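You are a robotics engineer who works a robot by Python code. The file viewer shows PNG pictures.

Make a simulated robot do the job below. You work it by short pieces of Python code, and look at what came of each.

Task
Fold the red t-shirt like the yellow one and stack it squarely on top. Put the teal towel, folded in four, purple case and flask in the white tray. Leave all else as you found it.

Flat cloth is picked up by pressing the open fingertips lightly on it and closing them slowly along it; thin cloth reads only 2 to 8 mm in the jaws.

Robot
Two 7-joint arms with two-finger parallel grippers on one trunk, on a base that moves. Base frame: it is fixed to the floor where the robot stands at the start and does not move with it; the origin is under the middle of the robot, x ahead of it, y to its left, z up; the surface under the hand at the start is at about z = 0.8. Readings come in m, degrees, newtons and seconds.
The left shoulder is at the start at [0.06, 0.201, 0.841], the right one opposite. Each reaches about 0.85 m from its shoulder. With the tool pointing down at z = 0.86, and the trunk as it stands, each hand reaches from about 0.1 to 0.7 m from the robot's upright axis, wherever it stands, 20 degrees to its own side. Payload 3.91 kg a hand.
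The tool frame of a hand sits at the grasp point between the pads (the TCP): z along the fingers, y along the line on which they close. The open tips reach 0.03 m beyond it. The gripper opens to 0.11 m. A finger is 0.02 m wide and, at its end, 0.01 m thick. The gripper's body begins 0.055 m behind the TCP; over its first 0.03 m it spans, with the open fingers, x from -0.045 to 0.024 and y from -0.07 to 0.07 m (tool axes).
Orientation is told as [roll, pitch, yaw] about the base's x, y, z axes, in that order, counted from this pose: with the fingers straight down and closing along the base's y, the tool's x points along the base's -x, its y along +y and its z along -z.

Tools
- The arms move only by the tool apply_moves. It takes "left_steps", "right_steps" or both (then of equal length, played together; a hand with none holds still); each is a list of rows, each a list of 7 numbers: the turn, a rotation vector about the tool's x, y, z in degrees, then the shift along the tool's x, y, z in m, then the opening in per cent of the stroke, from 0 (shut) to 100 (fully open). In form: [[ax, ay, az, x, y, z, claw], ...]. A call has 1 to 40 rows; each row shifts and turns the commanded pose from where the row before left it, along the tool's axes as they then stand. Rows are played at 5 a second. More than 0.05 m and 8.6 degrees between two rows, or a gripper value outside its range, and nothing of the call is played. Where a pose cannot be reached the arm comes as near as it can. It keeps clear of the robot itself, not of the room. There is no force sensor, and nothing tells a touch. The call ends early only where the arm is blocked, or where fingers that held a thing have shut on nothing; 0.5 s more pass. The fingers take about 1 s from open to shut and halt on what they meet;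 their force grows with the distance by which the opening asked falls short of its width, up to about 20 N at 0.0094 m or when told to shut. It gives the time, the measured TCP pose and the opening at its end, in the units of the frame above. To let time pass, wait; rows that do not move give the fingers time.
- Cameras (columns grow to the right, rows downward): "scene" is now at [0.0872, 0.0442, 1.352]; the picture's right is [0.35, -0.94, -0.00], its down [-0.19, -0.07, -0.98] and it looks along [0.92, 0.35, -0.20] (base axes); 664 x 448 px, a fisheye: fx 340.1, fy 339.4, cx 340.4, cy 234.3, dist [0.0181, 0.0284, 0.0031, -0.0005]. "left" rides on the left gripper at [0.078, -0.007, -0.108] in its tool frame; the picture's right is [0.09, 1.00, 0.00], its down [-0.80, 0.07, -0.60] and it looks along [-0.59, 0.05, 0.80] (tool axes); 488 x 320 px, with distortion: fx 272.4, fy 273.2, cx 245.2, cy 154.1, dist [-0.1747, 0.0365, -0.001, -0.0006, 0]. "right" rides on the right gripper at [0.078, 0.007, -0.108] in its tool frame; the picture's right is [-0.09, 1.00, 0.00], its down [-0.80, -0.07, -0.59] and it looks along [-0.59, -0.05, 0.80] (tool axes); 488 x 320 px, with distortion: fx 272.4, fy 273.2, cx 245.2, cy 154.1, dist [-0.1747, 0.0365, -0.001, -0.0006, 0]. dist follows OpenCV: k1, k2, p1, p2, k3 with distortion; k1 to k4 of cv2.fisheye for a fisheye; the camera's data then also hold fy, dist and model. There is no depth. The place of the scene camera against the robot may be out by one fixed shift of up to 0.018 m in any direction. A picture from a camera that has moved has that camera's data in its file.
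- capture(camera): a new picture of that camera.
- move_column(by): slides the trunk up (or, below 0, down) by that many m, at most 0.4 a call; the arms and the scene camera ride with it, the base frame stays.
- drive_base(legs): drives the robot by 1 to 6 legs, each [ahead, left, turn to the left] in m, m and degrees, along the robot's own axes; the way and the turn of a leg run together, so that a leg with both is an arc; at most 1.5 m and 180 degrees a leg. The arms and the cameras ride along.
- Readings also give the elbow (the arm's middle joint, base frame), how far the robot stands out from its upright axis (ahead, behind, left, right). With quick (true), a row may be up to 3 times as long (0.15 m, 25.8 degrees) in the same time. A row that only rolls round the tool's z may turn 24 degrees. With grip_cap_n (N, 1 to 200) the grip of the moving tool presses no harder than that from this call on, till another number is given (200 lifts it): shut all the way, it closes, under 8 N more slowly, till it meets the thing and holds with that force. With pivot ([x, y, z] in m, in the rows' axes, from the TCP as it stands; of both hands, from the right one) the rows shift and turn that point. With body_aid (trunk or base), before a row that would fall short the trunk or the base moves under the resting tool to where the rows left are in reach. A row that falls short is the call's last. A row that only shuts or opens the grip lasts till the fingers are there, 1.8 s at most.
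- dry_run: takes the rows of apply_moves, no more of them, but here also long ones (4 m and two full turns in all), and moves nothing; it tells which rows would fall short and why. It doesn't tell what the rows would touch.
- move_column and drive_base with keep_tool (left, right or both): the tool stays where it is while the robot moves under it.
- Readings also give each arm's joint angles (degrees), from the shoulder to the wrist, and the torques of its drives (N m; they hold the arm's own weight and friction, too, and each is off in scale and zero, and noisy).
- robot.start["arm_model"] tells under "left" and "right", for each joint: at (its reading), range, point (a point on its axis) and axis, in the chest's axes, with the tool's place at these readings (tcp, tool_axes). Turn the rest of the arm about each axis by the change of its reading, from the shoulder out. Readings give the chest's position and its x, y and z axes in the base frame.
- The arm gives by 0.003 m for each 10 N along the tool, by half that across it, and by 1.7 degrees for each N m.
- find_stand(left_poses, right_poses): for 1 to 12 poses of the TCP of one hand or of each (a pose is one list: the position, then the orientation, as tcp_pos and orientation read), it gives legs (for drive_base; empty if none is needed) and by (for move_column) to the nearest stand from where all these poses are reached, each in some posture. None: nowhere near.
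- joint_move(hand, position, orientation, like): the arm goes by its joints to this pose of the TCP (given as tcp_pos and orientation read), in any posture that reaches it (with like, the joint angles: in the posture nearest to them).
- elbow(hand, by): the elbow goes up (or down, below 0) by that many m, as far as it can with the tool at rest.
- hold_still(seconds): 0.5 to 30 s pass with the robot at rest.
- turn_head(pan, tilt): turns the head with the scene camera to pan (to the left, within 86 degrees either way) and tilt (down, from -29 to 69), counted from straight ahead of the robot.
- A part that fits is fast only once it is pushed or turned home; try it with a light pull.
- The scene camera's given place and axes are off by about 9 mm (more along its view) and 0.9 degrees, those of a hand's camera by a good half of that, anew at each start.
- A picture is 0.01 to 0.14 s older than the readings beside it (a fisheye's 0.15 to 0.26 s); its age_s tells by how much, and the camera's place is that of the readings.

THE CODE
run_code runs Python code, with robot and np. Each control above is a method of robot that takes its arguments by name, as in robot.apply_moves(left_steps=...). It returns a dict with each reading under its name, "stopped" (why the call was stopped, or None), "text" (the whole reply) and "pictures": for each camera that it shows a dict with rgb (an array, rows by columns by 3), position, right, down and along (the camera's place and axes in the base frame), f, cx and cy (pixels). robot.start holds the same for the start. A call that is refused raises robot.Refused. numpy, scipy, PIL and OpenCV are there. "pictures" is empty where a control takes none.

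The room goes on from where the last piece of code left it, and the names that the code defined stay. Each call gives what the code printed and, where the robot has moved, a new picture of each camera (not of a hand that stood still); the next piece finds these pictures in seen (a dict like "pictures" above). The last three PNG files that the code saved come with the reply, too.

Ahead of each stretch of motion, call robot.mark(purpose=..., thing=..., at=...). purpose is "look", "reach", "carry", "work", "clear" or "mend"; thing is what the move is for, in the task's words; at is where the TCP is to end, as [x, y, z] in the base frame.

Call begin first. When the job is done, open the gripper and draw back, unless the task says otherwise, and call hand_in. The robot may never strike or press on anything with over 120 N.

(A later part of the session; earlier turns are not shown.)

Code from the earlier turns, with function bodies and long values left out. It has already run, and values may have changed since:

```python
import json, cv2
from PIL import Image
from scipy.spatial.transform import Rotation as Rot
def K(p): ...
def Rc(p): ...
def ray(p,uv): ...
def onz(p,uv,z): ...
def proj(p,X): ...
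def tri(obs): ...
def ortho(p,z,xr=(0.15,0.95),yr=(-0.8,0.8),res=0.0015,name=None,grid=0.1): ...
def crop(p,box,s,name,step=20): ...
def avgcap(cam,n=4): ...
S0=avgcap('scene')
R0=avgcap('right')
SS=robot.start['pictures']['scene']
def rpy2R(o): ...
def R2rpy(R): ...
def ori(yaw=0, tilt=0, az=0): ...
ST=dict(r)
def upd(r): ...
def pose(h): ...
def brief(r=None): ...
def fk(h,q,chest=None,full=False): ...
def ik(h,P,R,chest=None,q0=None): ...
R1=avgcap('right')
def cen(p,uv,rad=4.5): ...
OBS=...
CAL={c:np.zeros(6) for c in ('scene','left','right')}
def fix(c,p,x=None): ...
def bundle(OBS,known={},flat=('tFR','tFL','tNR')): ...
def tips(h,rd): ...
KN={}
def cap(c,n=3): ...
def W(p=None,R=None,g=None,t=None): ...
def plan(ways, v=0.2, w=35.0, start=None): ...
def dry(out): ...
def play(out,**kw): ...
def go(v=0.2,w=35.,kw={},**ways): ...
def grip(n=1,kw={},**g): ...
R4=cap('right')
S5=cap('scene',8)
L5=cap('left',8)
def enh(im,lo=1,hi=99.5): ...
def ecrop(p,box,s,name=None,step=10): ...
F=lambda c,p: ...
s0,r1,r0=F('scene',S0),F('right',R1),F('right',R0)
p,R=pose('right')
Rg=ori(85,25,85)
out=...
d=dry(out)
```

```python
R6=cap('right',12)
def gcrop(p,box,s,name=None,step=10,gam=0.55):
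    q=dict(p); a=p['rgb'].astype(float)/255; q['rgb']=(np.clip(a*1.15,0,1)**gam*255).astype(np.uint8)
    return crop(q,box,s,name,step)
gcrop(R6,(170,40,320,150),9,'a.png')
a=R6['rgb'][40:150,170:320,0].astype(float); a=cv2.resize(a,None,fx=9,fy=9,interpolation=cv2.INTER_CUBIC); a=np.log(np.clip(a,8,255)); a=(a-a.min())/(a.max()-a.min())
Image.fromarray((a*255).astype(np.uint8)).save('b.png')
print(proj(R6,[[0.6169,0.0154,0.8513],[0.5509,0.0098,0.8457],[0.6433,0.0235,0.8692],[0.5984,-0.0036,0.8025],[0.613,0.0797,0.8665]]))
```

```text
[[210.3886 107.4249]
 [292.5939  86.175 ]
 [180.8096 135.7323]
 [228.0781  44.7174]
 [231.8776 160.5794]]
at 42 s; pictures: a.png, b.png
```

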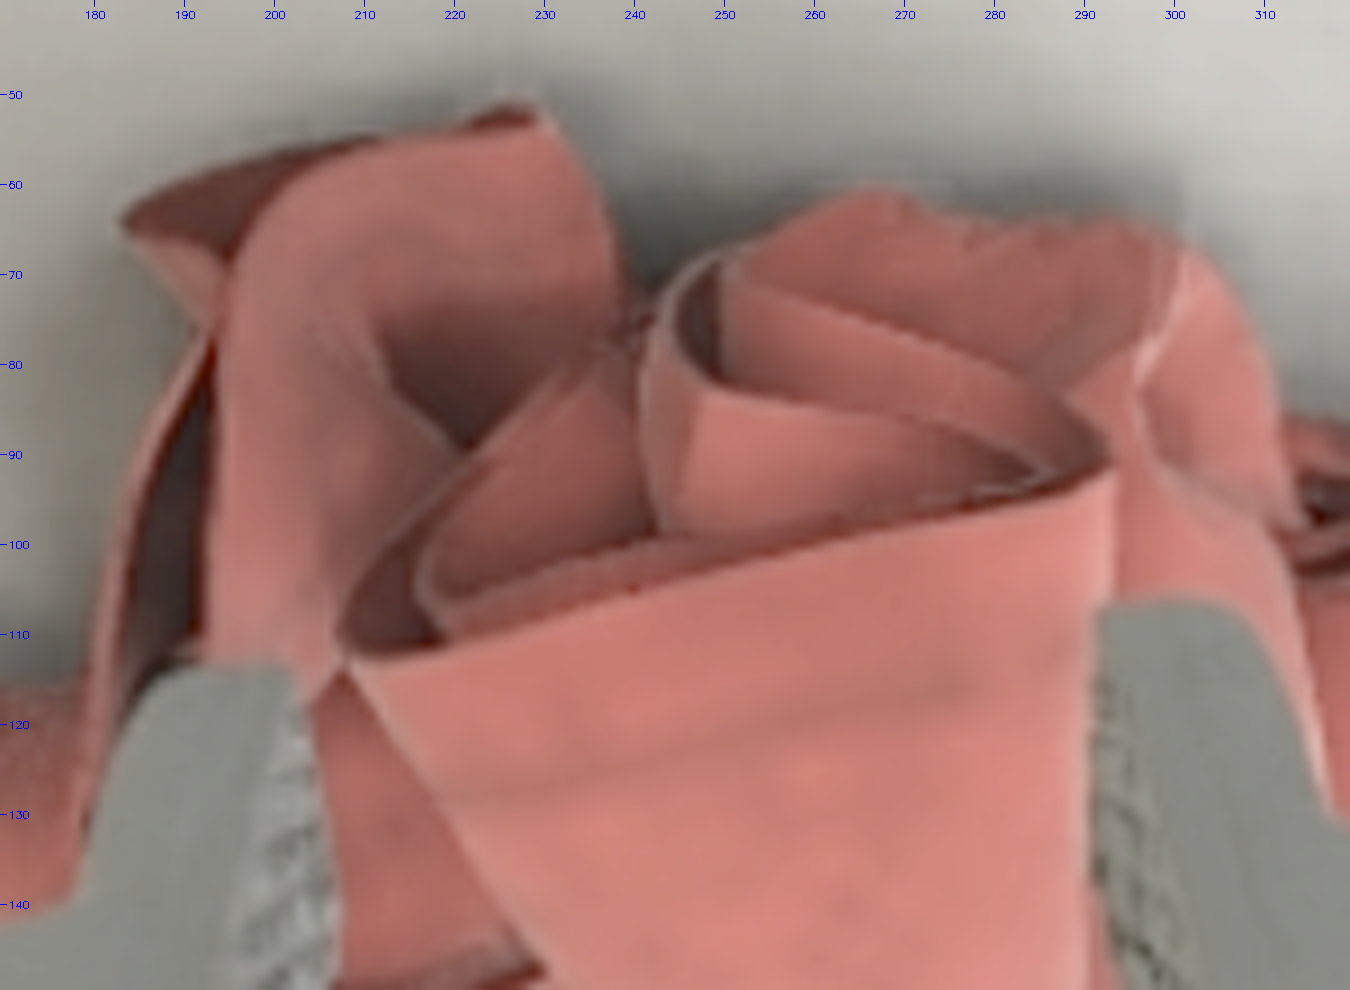

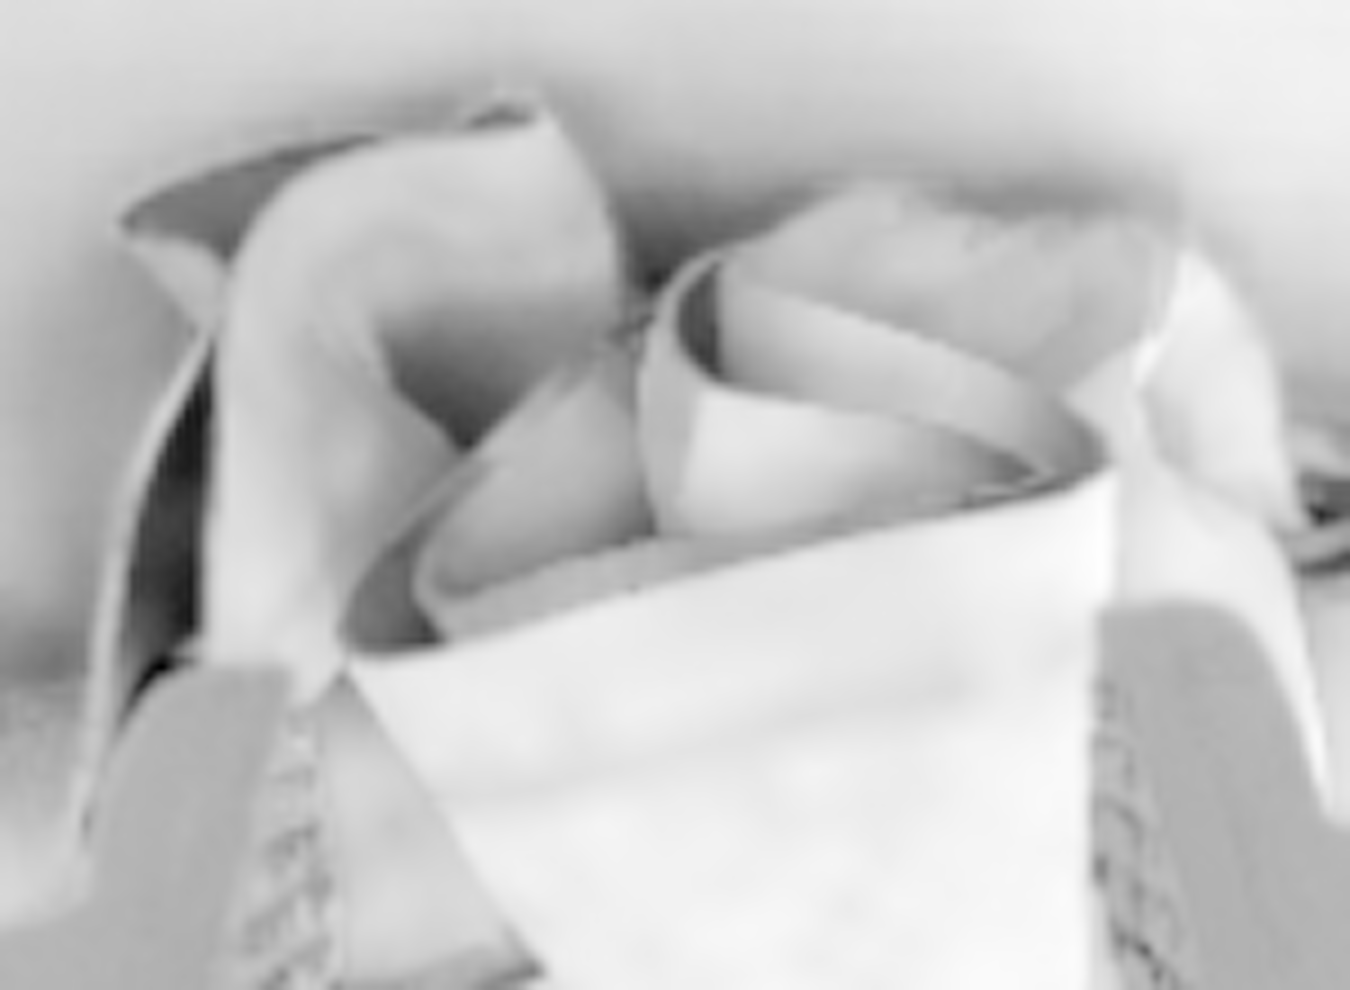

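```python
S5r,L5r=avgcap('scene',1),avgcap('left',1); R6r=avgcap('right',1)
def unfix(c,p):
    x=CAL[c]; R=Rc(p)@Rot.from_rotvec(x[:3]).as_matrix().T; q=dict(p); q['position']=p['position']-R@x[3:]; q['right'],q['down'],q['along']=R.T; return q
S5u,L5u,R6u,R4u=unfix('scene',S5),unfix('left',L5),unfix('right',R6),unfix('right',R4)
OBS['A']=[('scene',S5u,(297.3,256.5)),('scene',S0,(333.5,162.5)),('left',L5u,(180.3,91)),('right',R1,(293,126)),('right',R0,(310.3,187)),('right',R6u,(208.5,112))]
OBS['B']=[('scene',S5u,(297.5,281.5)),('scene',S0,(336,186.5)),('left',L5u,(177,57.5)),('right',R1,(290,98.7)),('right',R0,(308,155)),('right',R6u,(293,91.5))]
OBS['E']=[('scene',S5u,(306,274)),('scene',S0,(342.5,186)),('right',R1,(282,109.5)),('right',R0,(294.7,162)),('right',R6u,(229,52))]
OBS['cap'].append(('right',R4u,(251.8,136.5)))
OBS['blue'].append(('right',R6u,(268,197))) if False else None
bundle(OBS,KN)
R6=fix('right',R6u)
for uv in [(250,68),(248,83),(297,82),(312,95),(300,70)]:
    d=ray(R6,uv)[0]; o=R6['position']; print(uv,[ (o+d*(y-o[1])/d[1]).round(3).tolist() for y in (0.01,0.025,0.04)])
```

```text
scene [-0.09  0.29  0.59] [-0.0064 -0.0045 -0.004 ]
left [0.08 0.58 0.08] [ 0.0027  0.0025 -0.0079]
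right [ 0.1   0.27 -0.46] [-0.0019 -0.0019 -0.0022]
lens+ [ 0.5121 -0.0605  0.832 ] [0.0005 0.0005 0.0012]
lens- [ 0.5216 -0.095   0.8312] [0.0006 0.0007 0.0012]
colR [0.6    0.3112 0.8258] [0.0015 0.0013 0.0018]
colL [0.5925 0.419  0.8282] [0.0021 0.0022 0.0029]
blue [0.5714 0.2487 0.8023] [0.0013 0.0009 0.0018]
tFR [0.7188 0.5258 0.8044] [0.0032 0.0035 0.0039]
tFL [0.7079 0.8255 0.8046] [0.0036 0.0054 0.0039]
tNR [0.2966 0.515  0.8044] [0.002  0.0037 0.0039]
cap [0.7596 0.0983 0.9341] [0.0019 0.001  0.0012]
trayc [ 0.6994 -0.6858  0.8568] [0.0052 0.0065 0.0044]
A [0.6179 0.0174 0.8536] [0.0006 0.0008 0.001 ]
B [0.55   0.0113 0.8495] [0.0005 0.0005 0.0008]
E [ 0.597  -0.0017  0.8083] [0.0006 0.0008 0.0014]
rms 1.006194150563269
(250, 68) [[0.582, 0.01, 0.819], [0.583, 0.025, 0.803], [0.585, 0.04, 0.787]]
(248, 83) [[0.584, 0.01, 0.836], [0.586, 0.025, 0.821], [0.588, 0.04, 0.807]]
(297, 82) [[0.546, 0.01, 0.841], [0.544, 0.025, 0.828], [0.542, 0.04, 0.814]]
(312, 95) [[0.536, 0.01, 0.856], [0.534, 0.025, 0.844], [0.531, 0.04, 0.831]]
(300, 70) [[0.541, 0.01, 0.829], [0.539, 0.025, 0.814], [0.537, 0.04, 0.799]]
at 42 s; pictures: none, as the robot has not moved
```

```python
robot.mark(purpose="reach", thing="red t-shirt", at=[0.561,0.011,0.857])
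tip=np.array([0.561,0.024,0.829]); P=tip-0.03*Rg[:,2]
r=go(right=[W(P-0.035*Rg[:,2],Rg,42),W(P,t=0.5)],v=0.12)
Ra=cap('right',2)
r=grip(n=6,right=0); r=grip(n=1,right=0); brief(r)
Rb=cap('right',2)
Image.fromarray(np.hstack([gcrop(Ra,(140,30,360,220),3,None,20),gcrop(Rb,(140,30,360,220),3,None,20)])).save('a.png')
```

```text
left [0.471, 0.128, 1.2441] [-0.1, 0.0, 0.2] w 0.11 q [-15.0, 7.1, 6.6, 74.7, -20.1, 104.9, 17.6]
right [0.5604, 0.0109, 0.8562] [0.0, -25.2, 84.9] w 0.0052 q [-7.2, 61.4, 27.4, 89.5, -37.8, 33.7, -32.8]
t 51.6 base [0.0798, -0.089, 0.0] chest [0.0828, -0.088, 1.0506]
at 52 s; pictures: scene, right, a.png
```

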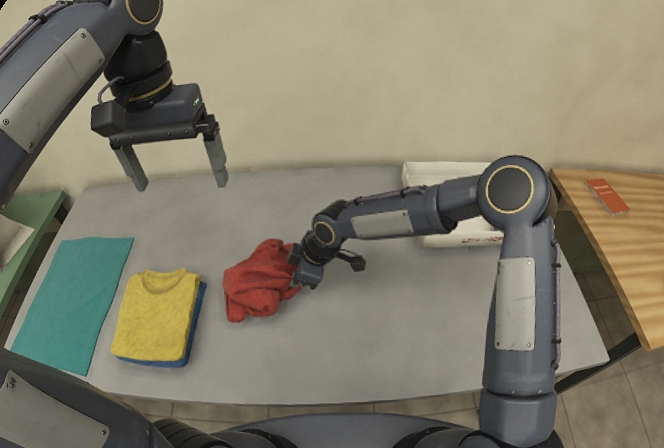

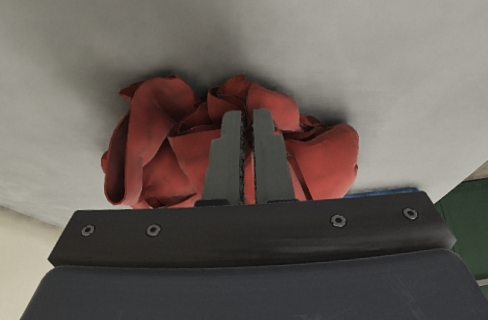

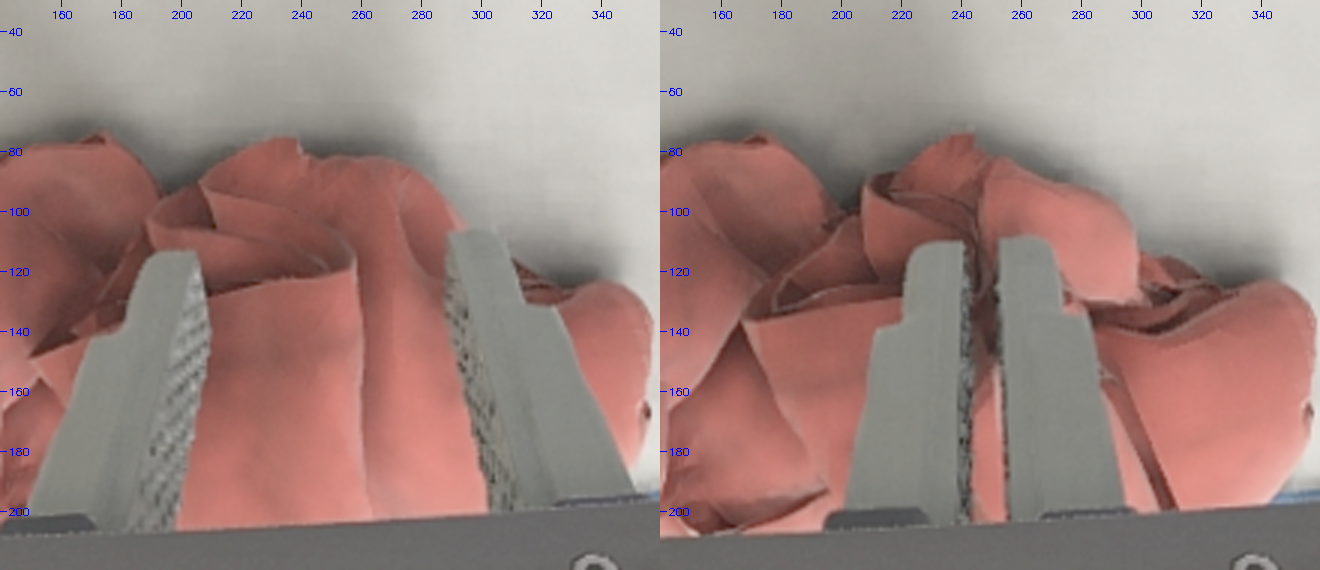

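```python
robot.mark(purpose="work", thing="red t-shirt", at=[0.55,-0.10,1.38])
out,ps=plan({'right':[W([0.56,0.0,0.98]),W([0.55,-0.07,1.2],ori(75,45,75)),W([0.55,-0.10,1.38],ori(65,62,65))]},v=0.17); d=dry(out); print(d['text'])
if 'every row' in d['text']:
    r=play(out); brief(r)
```

```text
every row is in reach
left [0.4709, 0.1274, 1.2443] [-0.1, 0.0, 0.2] w 0.11 q [-15.0, 7.2, 6.6, 74.6, -20.1, 104.9, 17.6]
right [0.5499, -0.0993, 1.3804] [-0.3, -61.9, 65.3] w 0.0052 q [12.9, 16.6, 56.4, 67.6, 0.4, 60.6, -32.9]
t 55.8 base [0.0798, -0.089, 0.0] chest [0.0823, -0.0885, 1.0504]
at 56 s; pictures: scene, right
```

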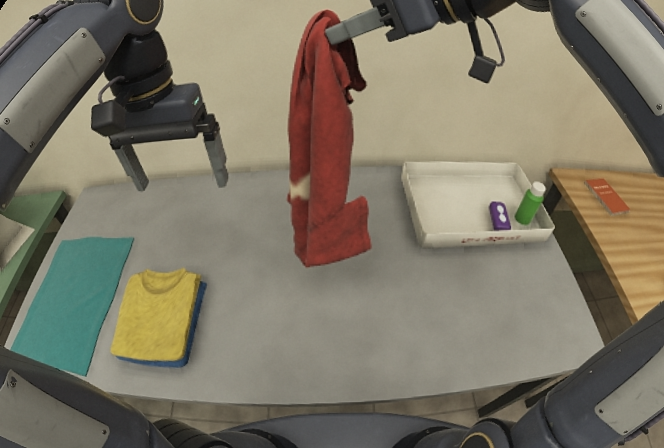

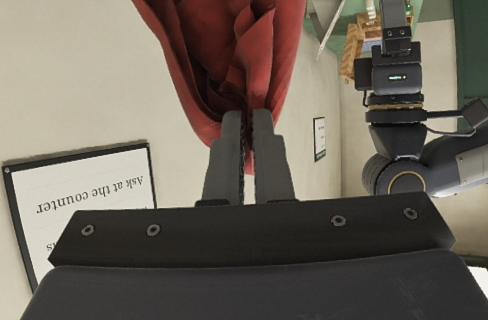

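```python
S7=cap('scene',10); L7=cap('left',6); R7=cap('right',6)
Image.fromarray(np.hstack([gcrop(S7,(270,0,390,140),6,None,20,0.7),gcrop(S7,(270,135,390,275),6,None,20,0.7)])).save('a.png')
gcrop(L7,(0,0,488,320),2.5,'b.png',20,0.8); gcrop(R7,(110,0,330,200),5,'c.png',20);
```

```text
at 60 s; pictures: a.png, b.png, c.png
```

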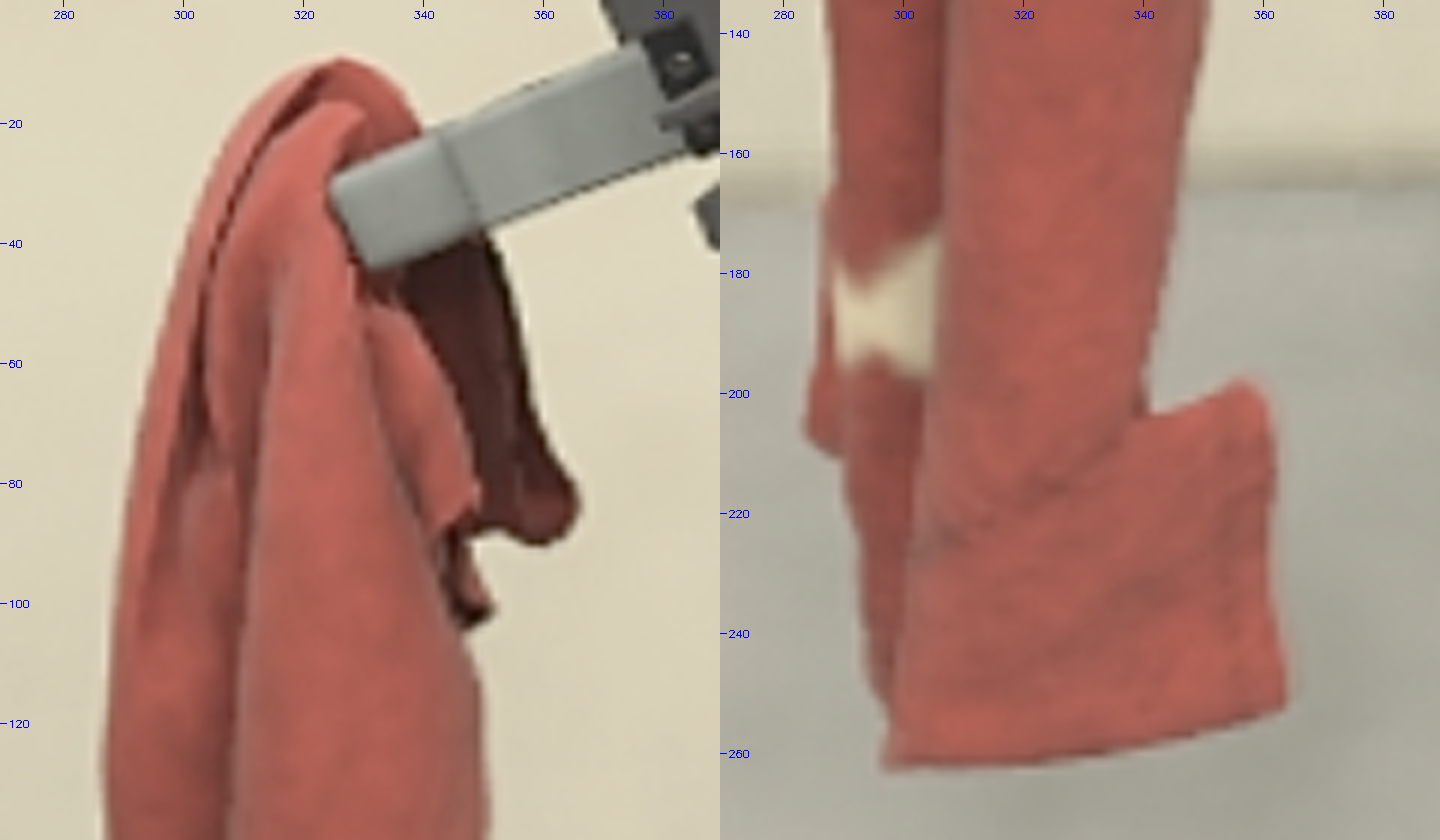

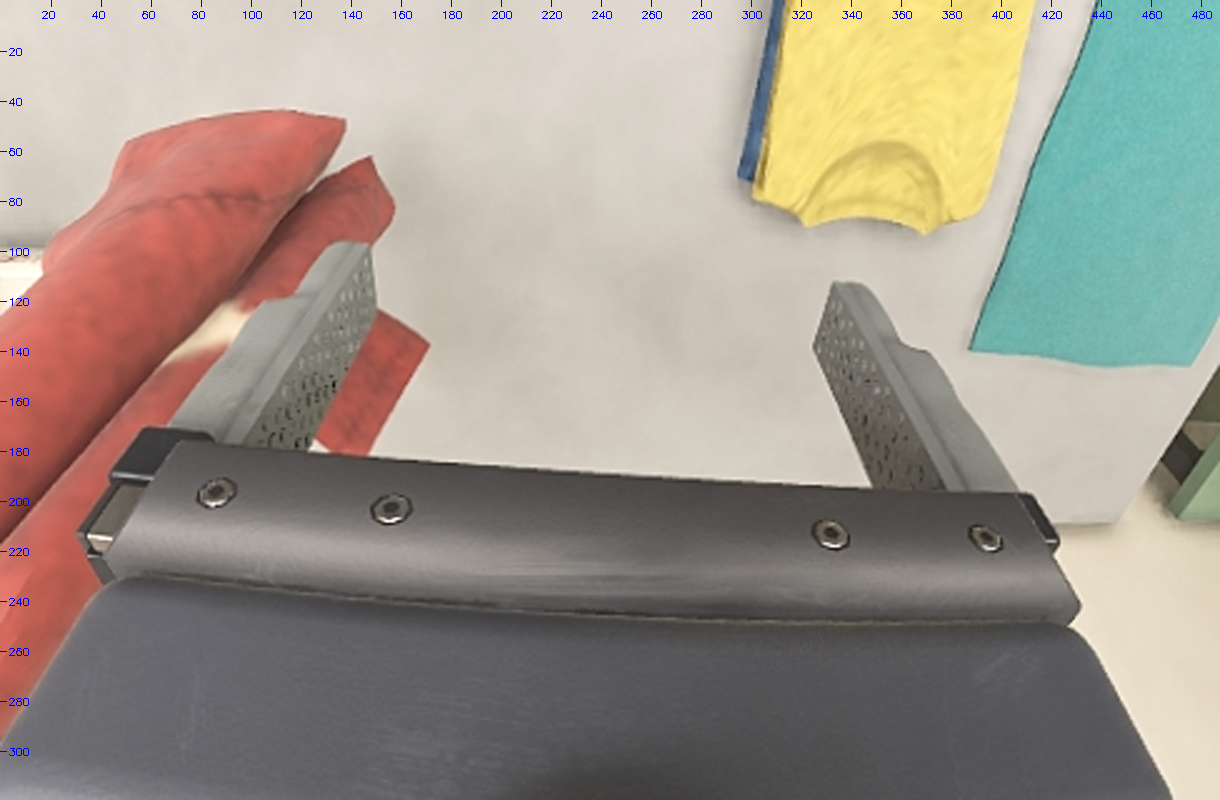

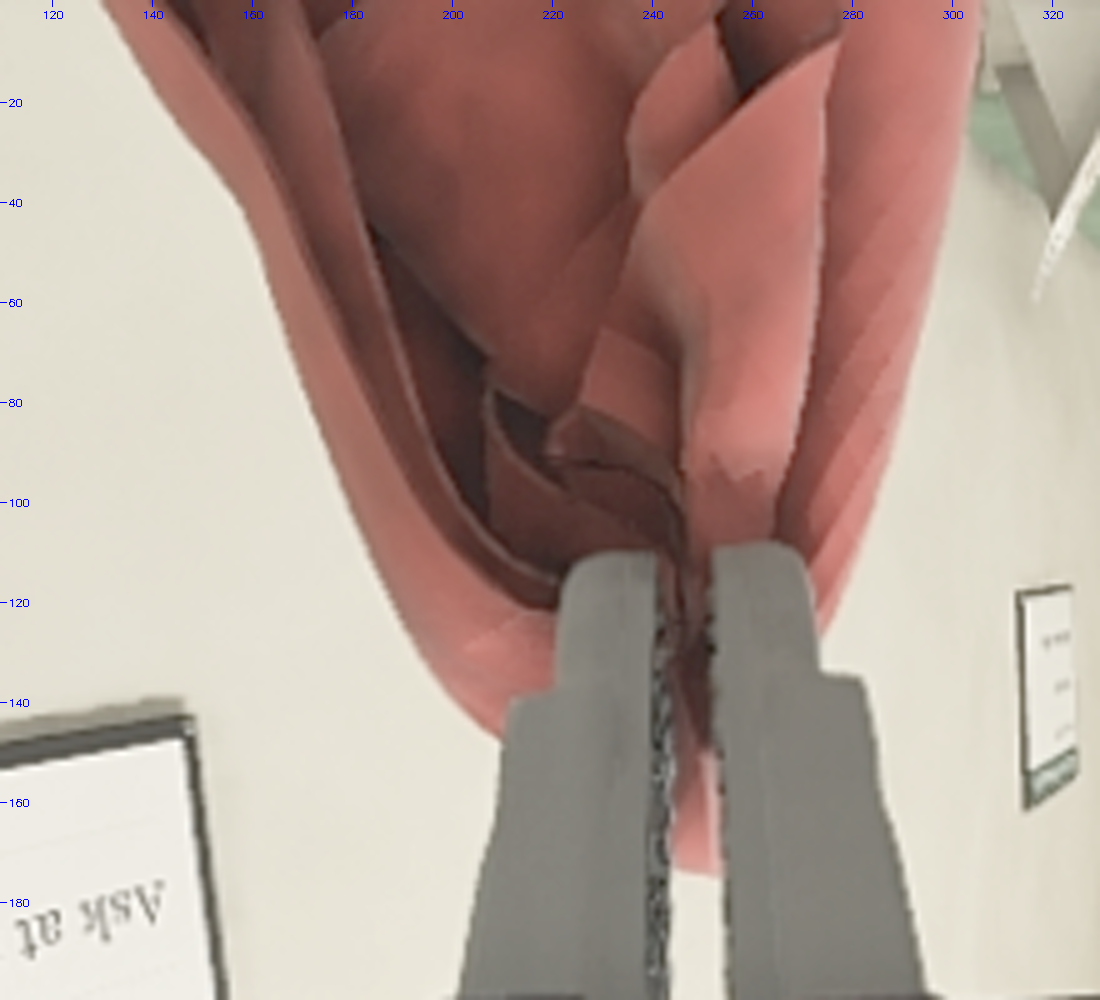

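```python
print('collar tip',tri([(S7,(297,262)),(L7,(138,47))]))
print('cuff top',tri([(S7,(363,252)),(L7,(50,56))]))
print('cuff low',tri([(S7,(357,198)),(L7,(17,100))]))
print('far sleeve',tri([(S7,(284,207)),(L7,(171,137))]))
for s in [(348,82),(351,102),(365,85),(341,89),(333,50)]:
    for q in [(277,8),(252,0),(259,20),(230,65),(236,38),(208,78),(220,90)]:
        X,e=tri([(S7,s),(R7,q)])
        if e[0]<0.003: print(s,q,X,e[0])
print(proj(S7,tips('right',ST)))
```

```text
collar tip (array([ 0.4916, -0.0067,  1.0066]), [0.0012383319055482317, 0.001238331905548293])
cuff top (array([ 0.4985, -0.1222,  1.0276]), [0.00044804478996150857, 0.00044804478996138974])
cuff low (array([ 0.518 , -0.1071,  1.1292]), [0.0054040552474712055, 0.005404055247471121])
far sleeve (array([0.6305, 0.0302, 1.0034]), [0.0008268661565954751, 0.0008268661565956062])
(348, 82) (277, 8) [ 0.5322 -0.094   1.3143] 0.0025678793978599792
(348, 82) (259, 20) [ 0.5407 -0.0935  1.3144] 0.001145115943620014
(365, 85) (277, 8) [ 0.5243 -0.1129  1.3182] 0.0012151941738287955
(365, 85) (252, 0) [ 0.5347 -0.1138  1.313 ] 0.0009304292141132572
(341, 89) (277, 8) [ 0.5342 -0.085   1.3075] 0.0007510378659214133
(341, 89) (252, 0) [ 0.5477 -0.0852  1.3006] 0.0003717210457388783
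(333, 50) (208, 78) [ 0.5861 -0.0754  1.338 ] 0.0012367492153805904
(333, 50) (220, 90) [ 0.5768 -0.0757  1.3439] 0.0013215514279167574
[[335.12    43.8621]
 [327.6563  29.1384]
 [336.9744  42.6393]
 [329.6076  28.0437]]
at 60 s; pictures: none, as the robot has not moved
```

```python
def chk(ways,v=0.2,w=35.,show=True):
    out,ps=plan(ways,v,w); d=dry(out); ok='every row' in d['text']
    print(len(next(iter(out.values()))),'rows',d['text'])
    if show:
        for h,(p,R) in ps.items():
            q=np.array(ST[h+'_joint angles'])
            for i in list(range(0,len(p),3))+[len(p)-1]: q,e=ik(h,p[i],R[i],q0=q)
            print(h,q,e,'elbow',fk(h,q,full=True)[2][3].round(2))
    return out,ok
ways={'right':[W([0.55,-0.10,1.33],ori(20,25,70)),W([0.54,-0.10,1.30],ori(-70,30,80))],
      'left':[W([0.47,0.16,1.26],ori(40,25,-60)),W([0.47,0.12,1.29],ori(100,55,-70),50)]}
out,ok=chk(ways,w=40)
for h,P,R in [('left',[.78,.08,.835],ori(90,20,-20)),('right',[.78,-.24,.835],ori(-90,20,20)),('left',[.45,.08,1.3],ori(90,50,-80)),('right',[.45,-.24,1.3],ori(-90,50,80))]:
    print(h,ik(h,np.array(P),R,q0=[-15,40,6,70,-20,60,-70 if h=='left' else 90]))
```

```text
21 rows every row is in reach
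right [-18.  25.  24.  54.  -6.  92. 107.] 0.0 elbow [ 0.28 -0.35  1.35]
left [-1. -6. -7. 85. 33. 86. 92.] 0.0 elbow [0.11 0.23 1.37]
left (array([ -21.,   75.,  -52.,   56., -131.,  -47., -114.]), 0.0)
right (array([ -2.,  66.,  -1.,  56., -18.,  40., 101.]), 0.0)
left (array([-126.,  -60.,  -29.,  105.,  -48.,   94., -169.]), 130.8)
right (array([-10.,  -4.,  -4.,  84.,  28.,  88.,  98.]), 0.0)
at 60 s; pictures: scene
```

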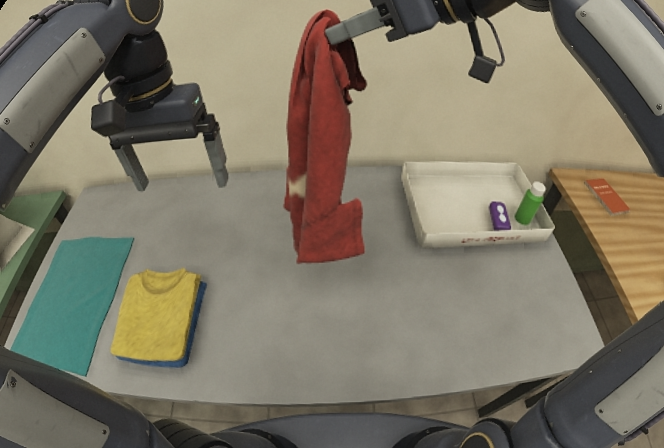

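```python
robot.mark(purpose="reach", thing="red t-shirt", at=[0.47,0.12,1.29])
r=play(out); brief(r)
import time; time.sleep(2)
S8=cap('scene',2); L8=cap('left',2); R8=cap('right',2)
gcrop(S8,(260,40,420,320),3.5,'a.png',20,0.65); gcrop(L8,(100,0,400,210),4,'b.png',20,0.7); gcrop(R8,(100,0,400,210),4,'c.png',20,0.7);
```

```text
left [0.4688, 0.1196, 1.2909] [-13.6, 53.8, 93.0] w 0.0559 q [-0.3, -5.9, -5.9, 85.4, 33.0, 85.9, 92.7]
right [0.5398, -0.0992, 1.3007] [16.1, 25.5, -66.3] w 0.0052 q [-17.6, 25.4, 24.5, 54.2, -6.2, 92.5, 107.4]
t 65.4 base [0.0798, -0.089, 0.0] chest [0.0822, -0.0881, 1.0507]
at 67 s; pictures: scene, right, left, a.png, b.png, c.png
```

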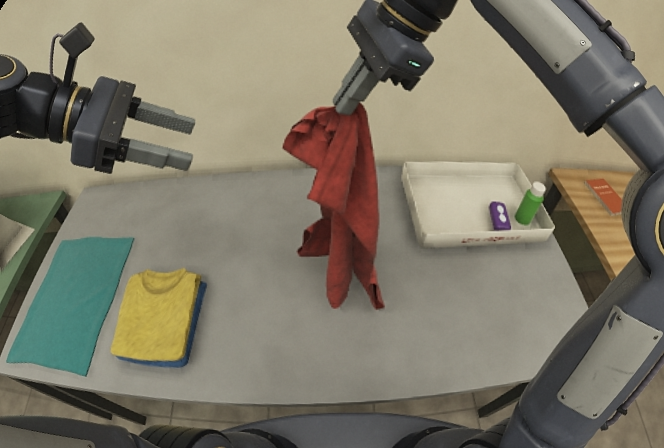

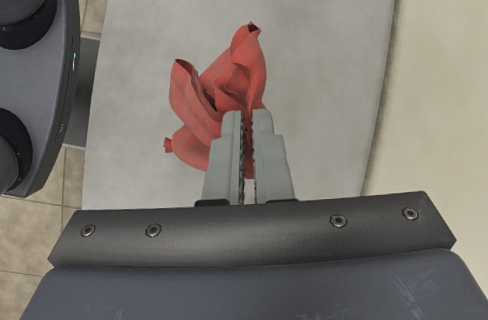

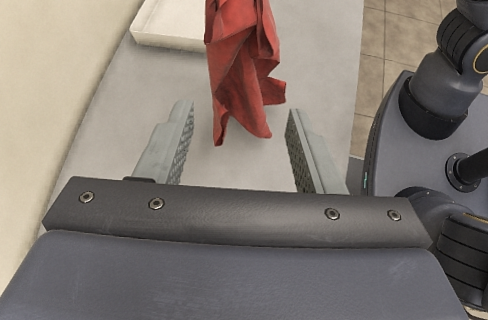

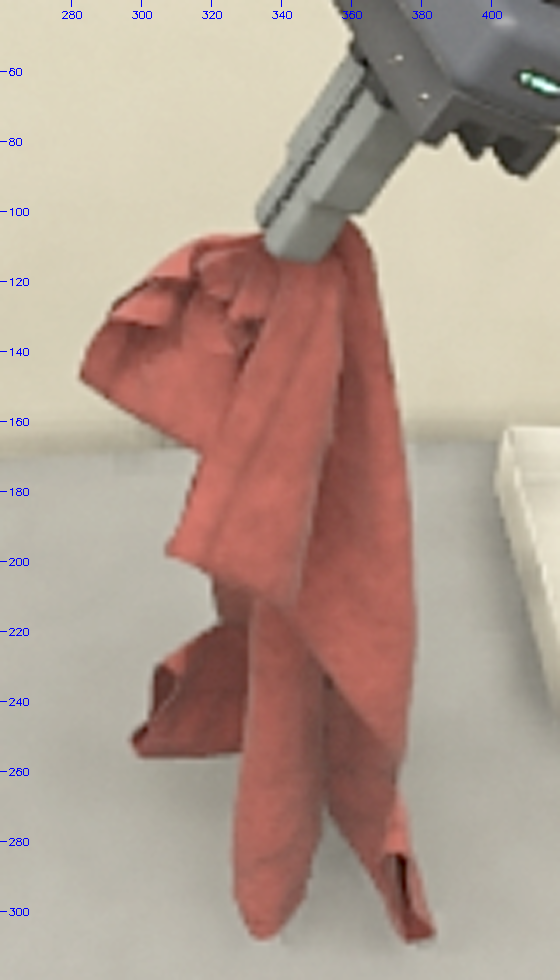

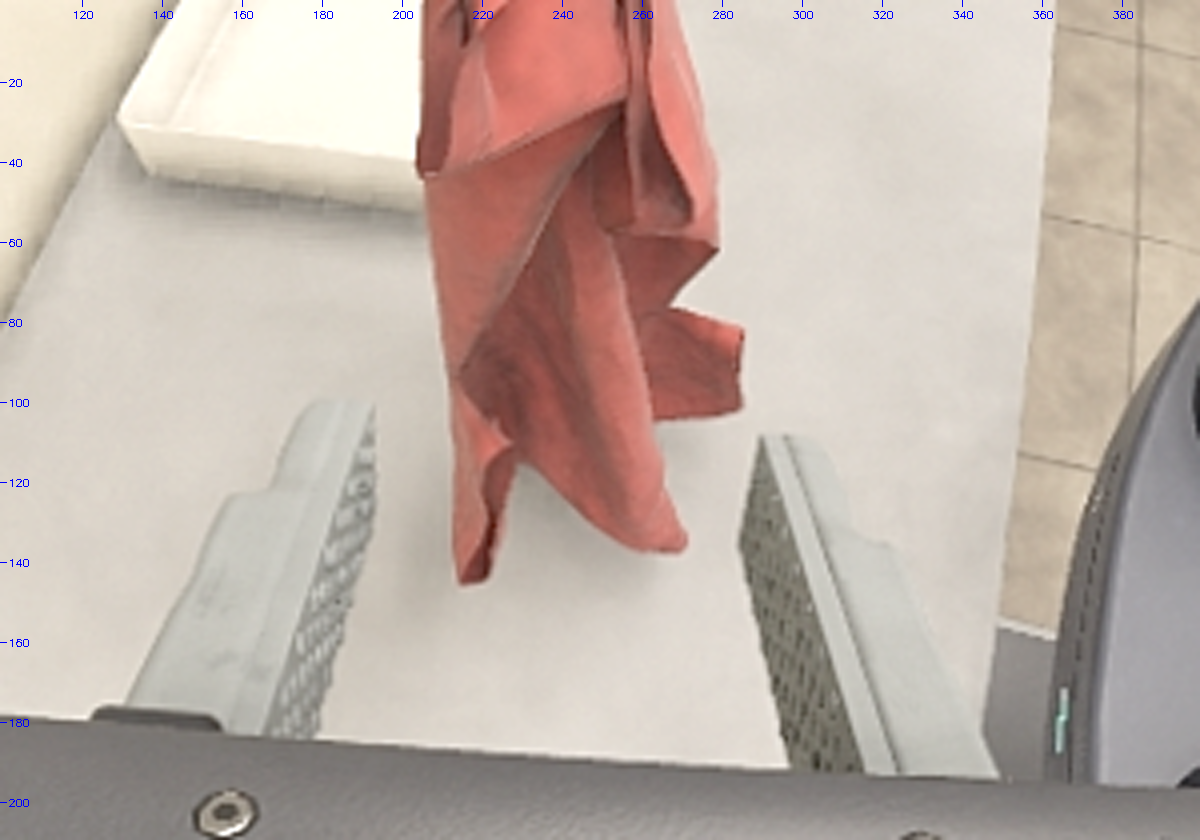

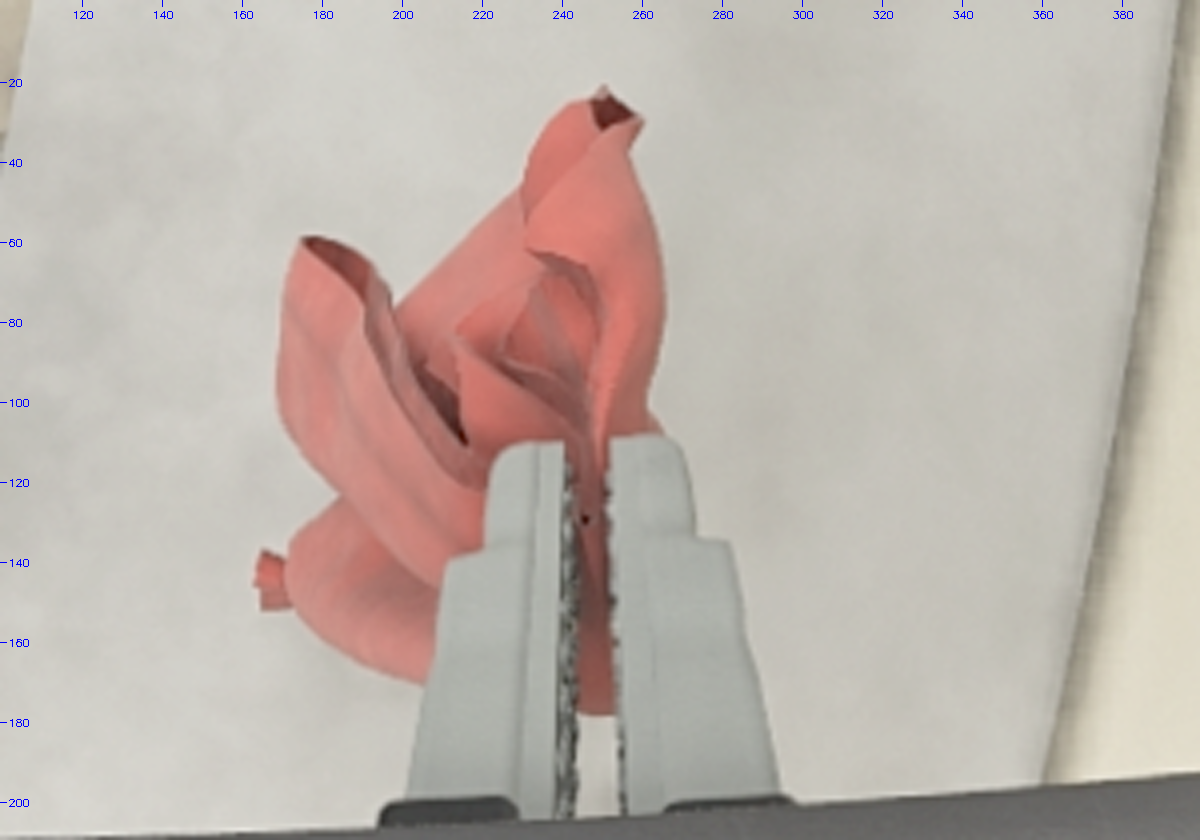

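```python
time.sleep(2.5)
S8=cap('scene',4); L8=cap('left',4); R8=cap('right',4)
gcrop(S8,(270,95,370,215),8,'a.png',10,0.65); gcrop(L8,(190,0,290,80),9,'b.png',10,0.8); gcrop(R8,(160,10,280,130),8,'c.png',10,0.8);
print('N',tri([(S8,(283,148)),(R8,(249,22)),(L8,(207,43))]))
print('F',tri([(S8,(308,197)),(R8,(175,59)),(L8,(272,55))]))
```

```text
N (array([ 0.5424, -0.0022,  1.2133]), [0.0008782046617675839, 0.0026240590390698903, 0.002773735344083929])
F (array([ 0.4868, -0.0383,  1.1688]), [0.0006798930078409336, 0.0006642160657871249, 0.0006086759248802721])
at 67 s; pictures: a.png, b.png, c.png
```

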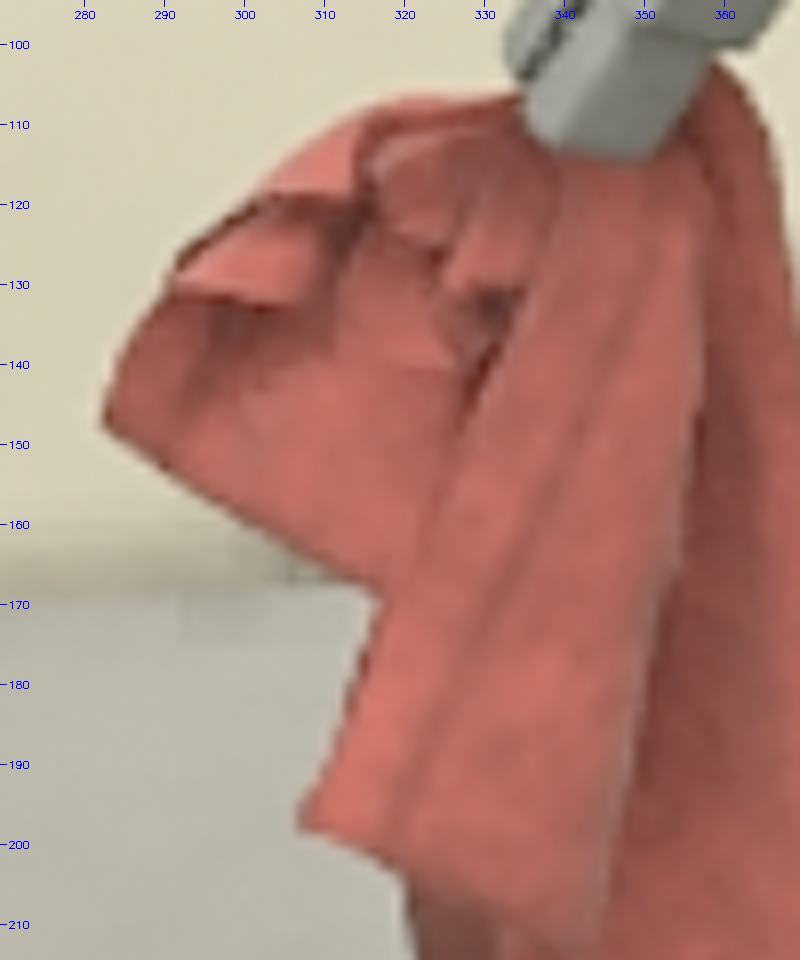

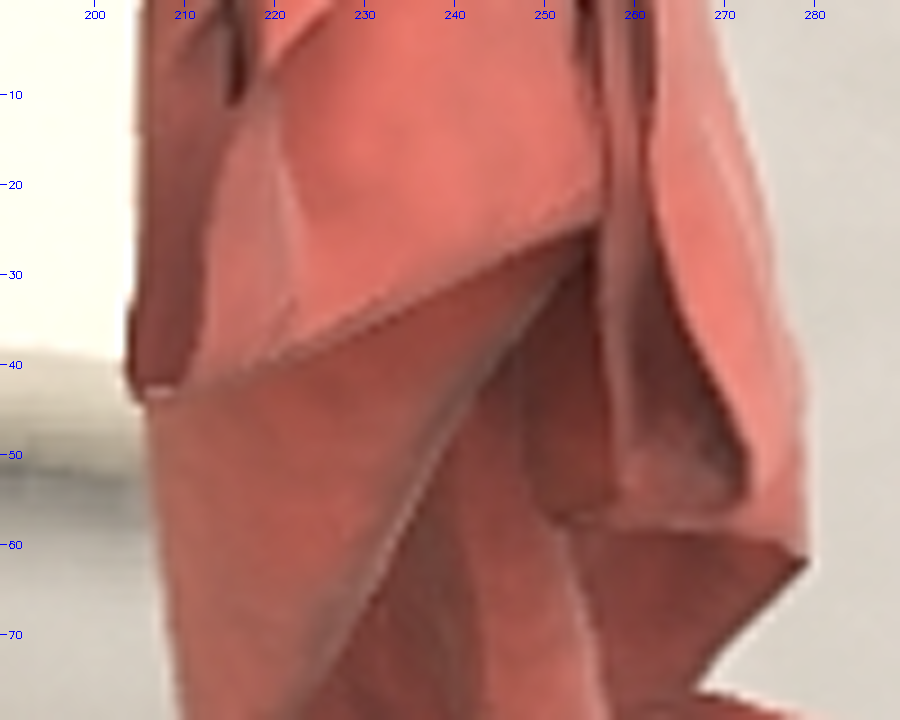

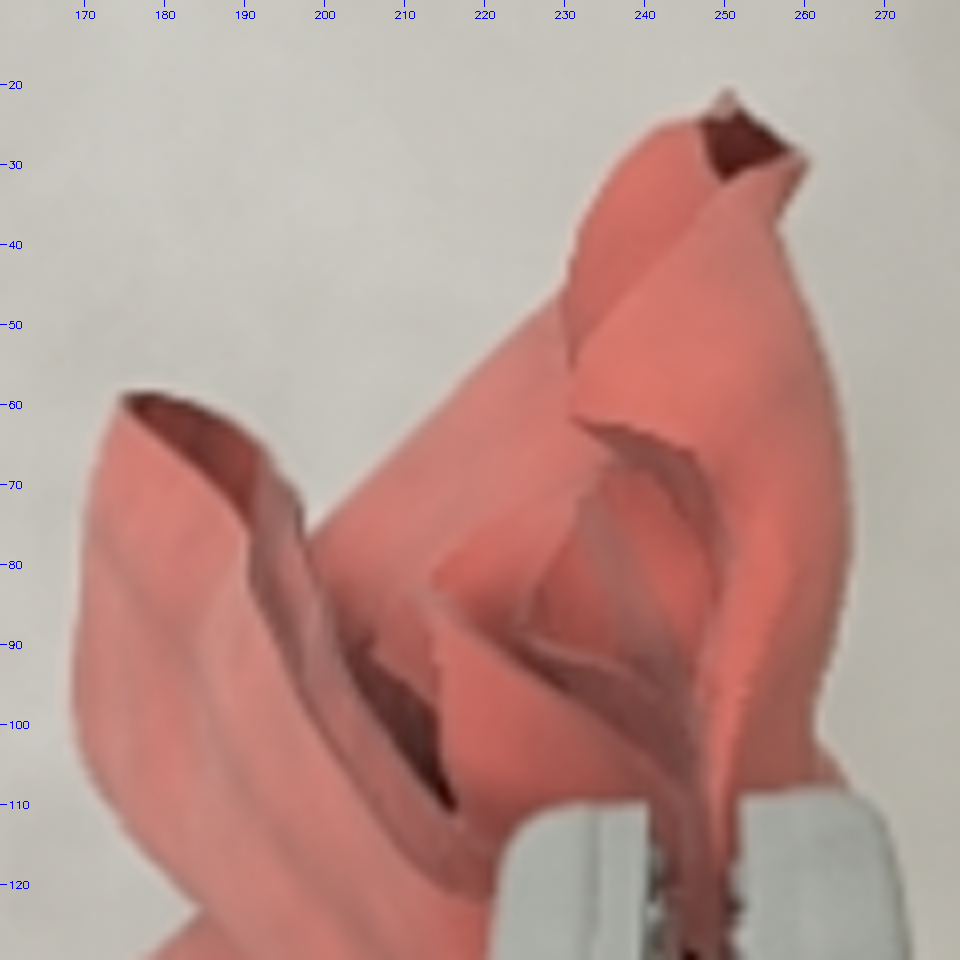

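```python
print('seam',tri([(S8,(315,167)),(L8,(255,24))]),tri([(S8,(315,167)),(R8,(198,77))]))
RN=ori(80,72,-100); tipN=np.array([0.538,-0.030,1.221]); PN=tipN-0.03*RN[:,2]
robot.mark(purpose="reach", thing="red t-shirt", at=PN.tolist())
out,ok=chk({'left':[W(PN-0.06*RN[:,2],RN,40)]},v=0.15)
if ok:
    r=play(out); brief(r)
    S9=cap('scene',2); L9=cap('left',2); R9=cap('right',2)
    gcrop(L9,(150,0,350,170),5,'b.png',10,0.8)
```

```text
seam (array([ 0.5101, -0.0488,  1.202 ]), [0.00103978287585076, 0.001039782875850696]) (array([ 0.5098, -0.0516,  1.203 ]), [0.002294287304948733, 0.0022942873049487337])
7 rows every row is in reach
left [  3.  24.  -2.  70.  51. 101.  81.] 0.0 elbow [0.28 0.23 1.34]
left [0.5528, 0.0541, 1.2487] [-0.1, 71.9, 80.3] w 0.045 q [1.8, 23.1, -4.0, 70.4, 51.9, 101.2, 80.6]
right [0.5396, -0.0992, 1.3008] [16.1, 25.5, -66.3] w 0.0052 q [-17.7, 25.2, 24.5, 54.3, -6.2, 92.4, 107.5]
t 69.2 base [0.0798, -0.089, 0.0] chest [0.0828, -0.0882, 1.0507]
at 69 s; pictures: scene, left, b.png
```

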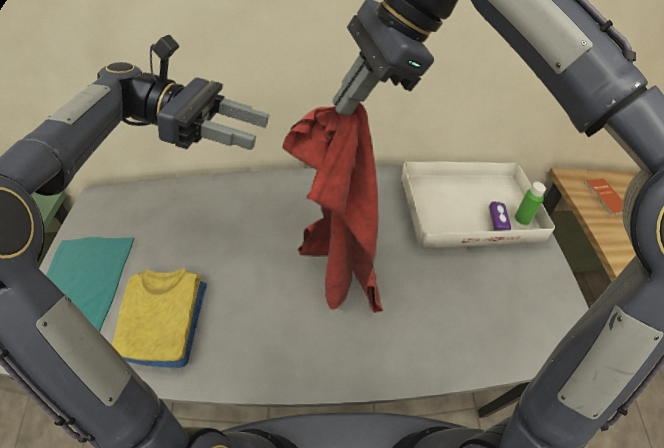

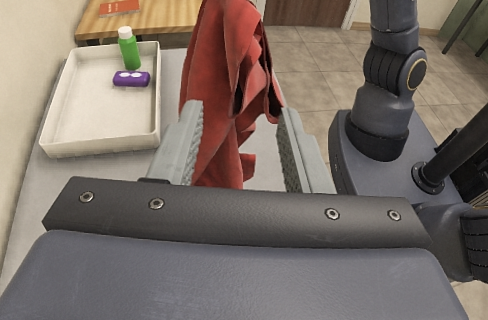

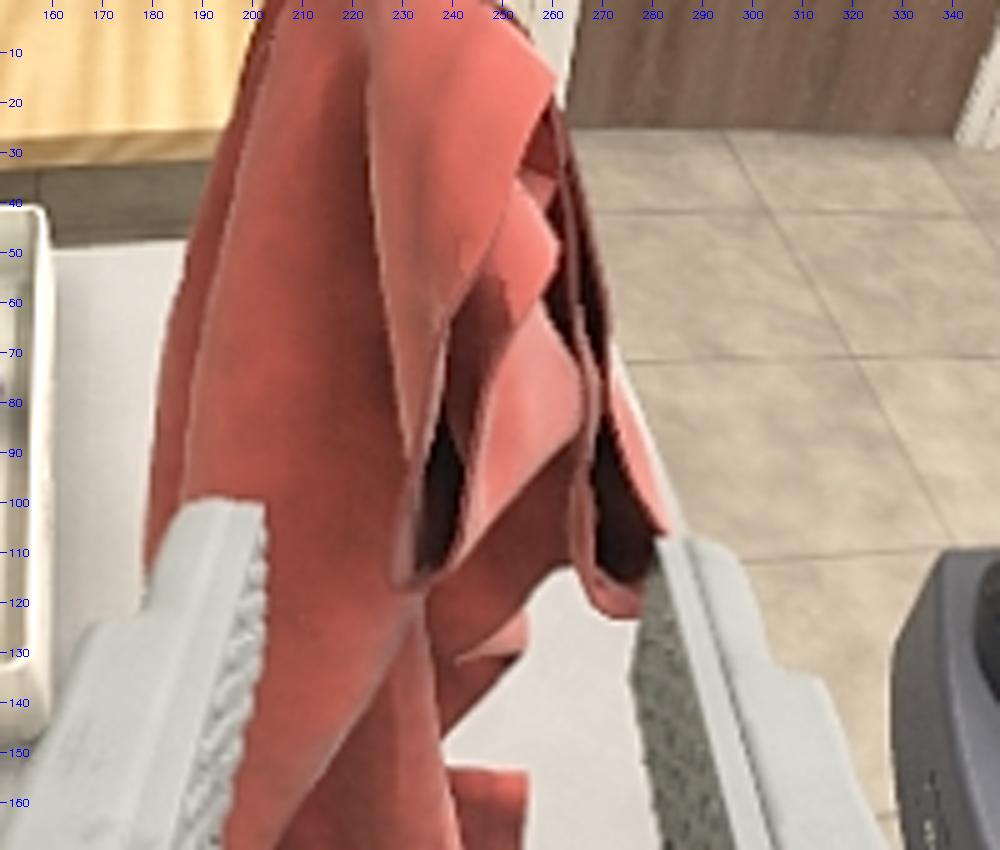

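```python
X,e=tri([(S9,(283,148)),(R9,(250,21)),(L9,(234,117))]); print(X,e)
tipN=X+np.array([-0.008,-0.029,0.007]); PN=tipN-0.03*RN[:,2]
r=go(left=[W(PN,RN)],v=0.1)
r=grip(n=4,left=0); brief(r)
S9=cap('scene',2); L9=cap('left',2); R9=cap('right',2)
Image.fromarray(np.hstack([gcrop(L9,(170,40,330,200),4,None,20,0.8),gcrop(S9,(240,80,400,240),4,None,20,0.7)])).save('a.png')
```

```text
[ 0.5437 -0.0018  1.2115] [0.0013457824275137176, 0.0032251032005745145, 0.002490705220018738]
left [0.5416, -0.0027, 1.2276] [-0.8, 72.0, 79.2] w 0.0034 q [-3.1, 22.0, -2.1, 79.3, 51.7, 91.7, 78.3]
right [0.5399, -0.0993, 1.3007] [16.1, 25.5, -66.3] w 0.0052 q [-17.7, 25.2, 24.5, 54.3, -6.2, 92.4, 107.5]
t 77.3 base [0.0798, -0.089, 0.0] chest [0.0828, -0.0883, 1.0507]
at 77 s; pictures: scene, left, a.png
```

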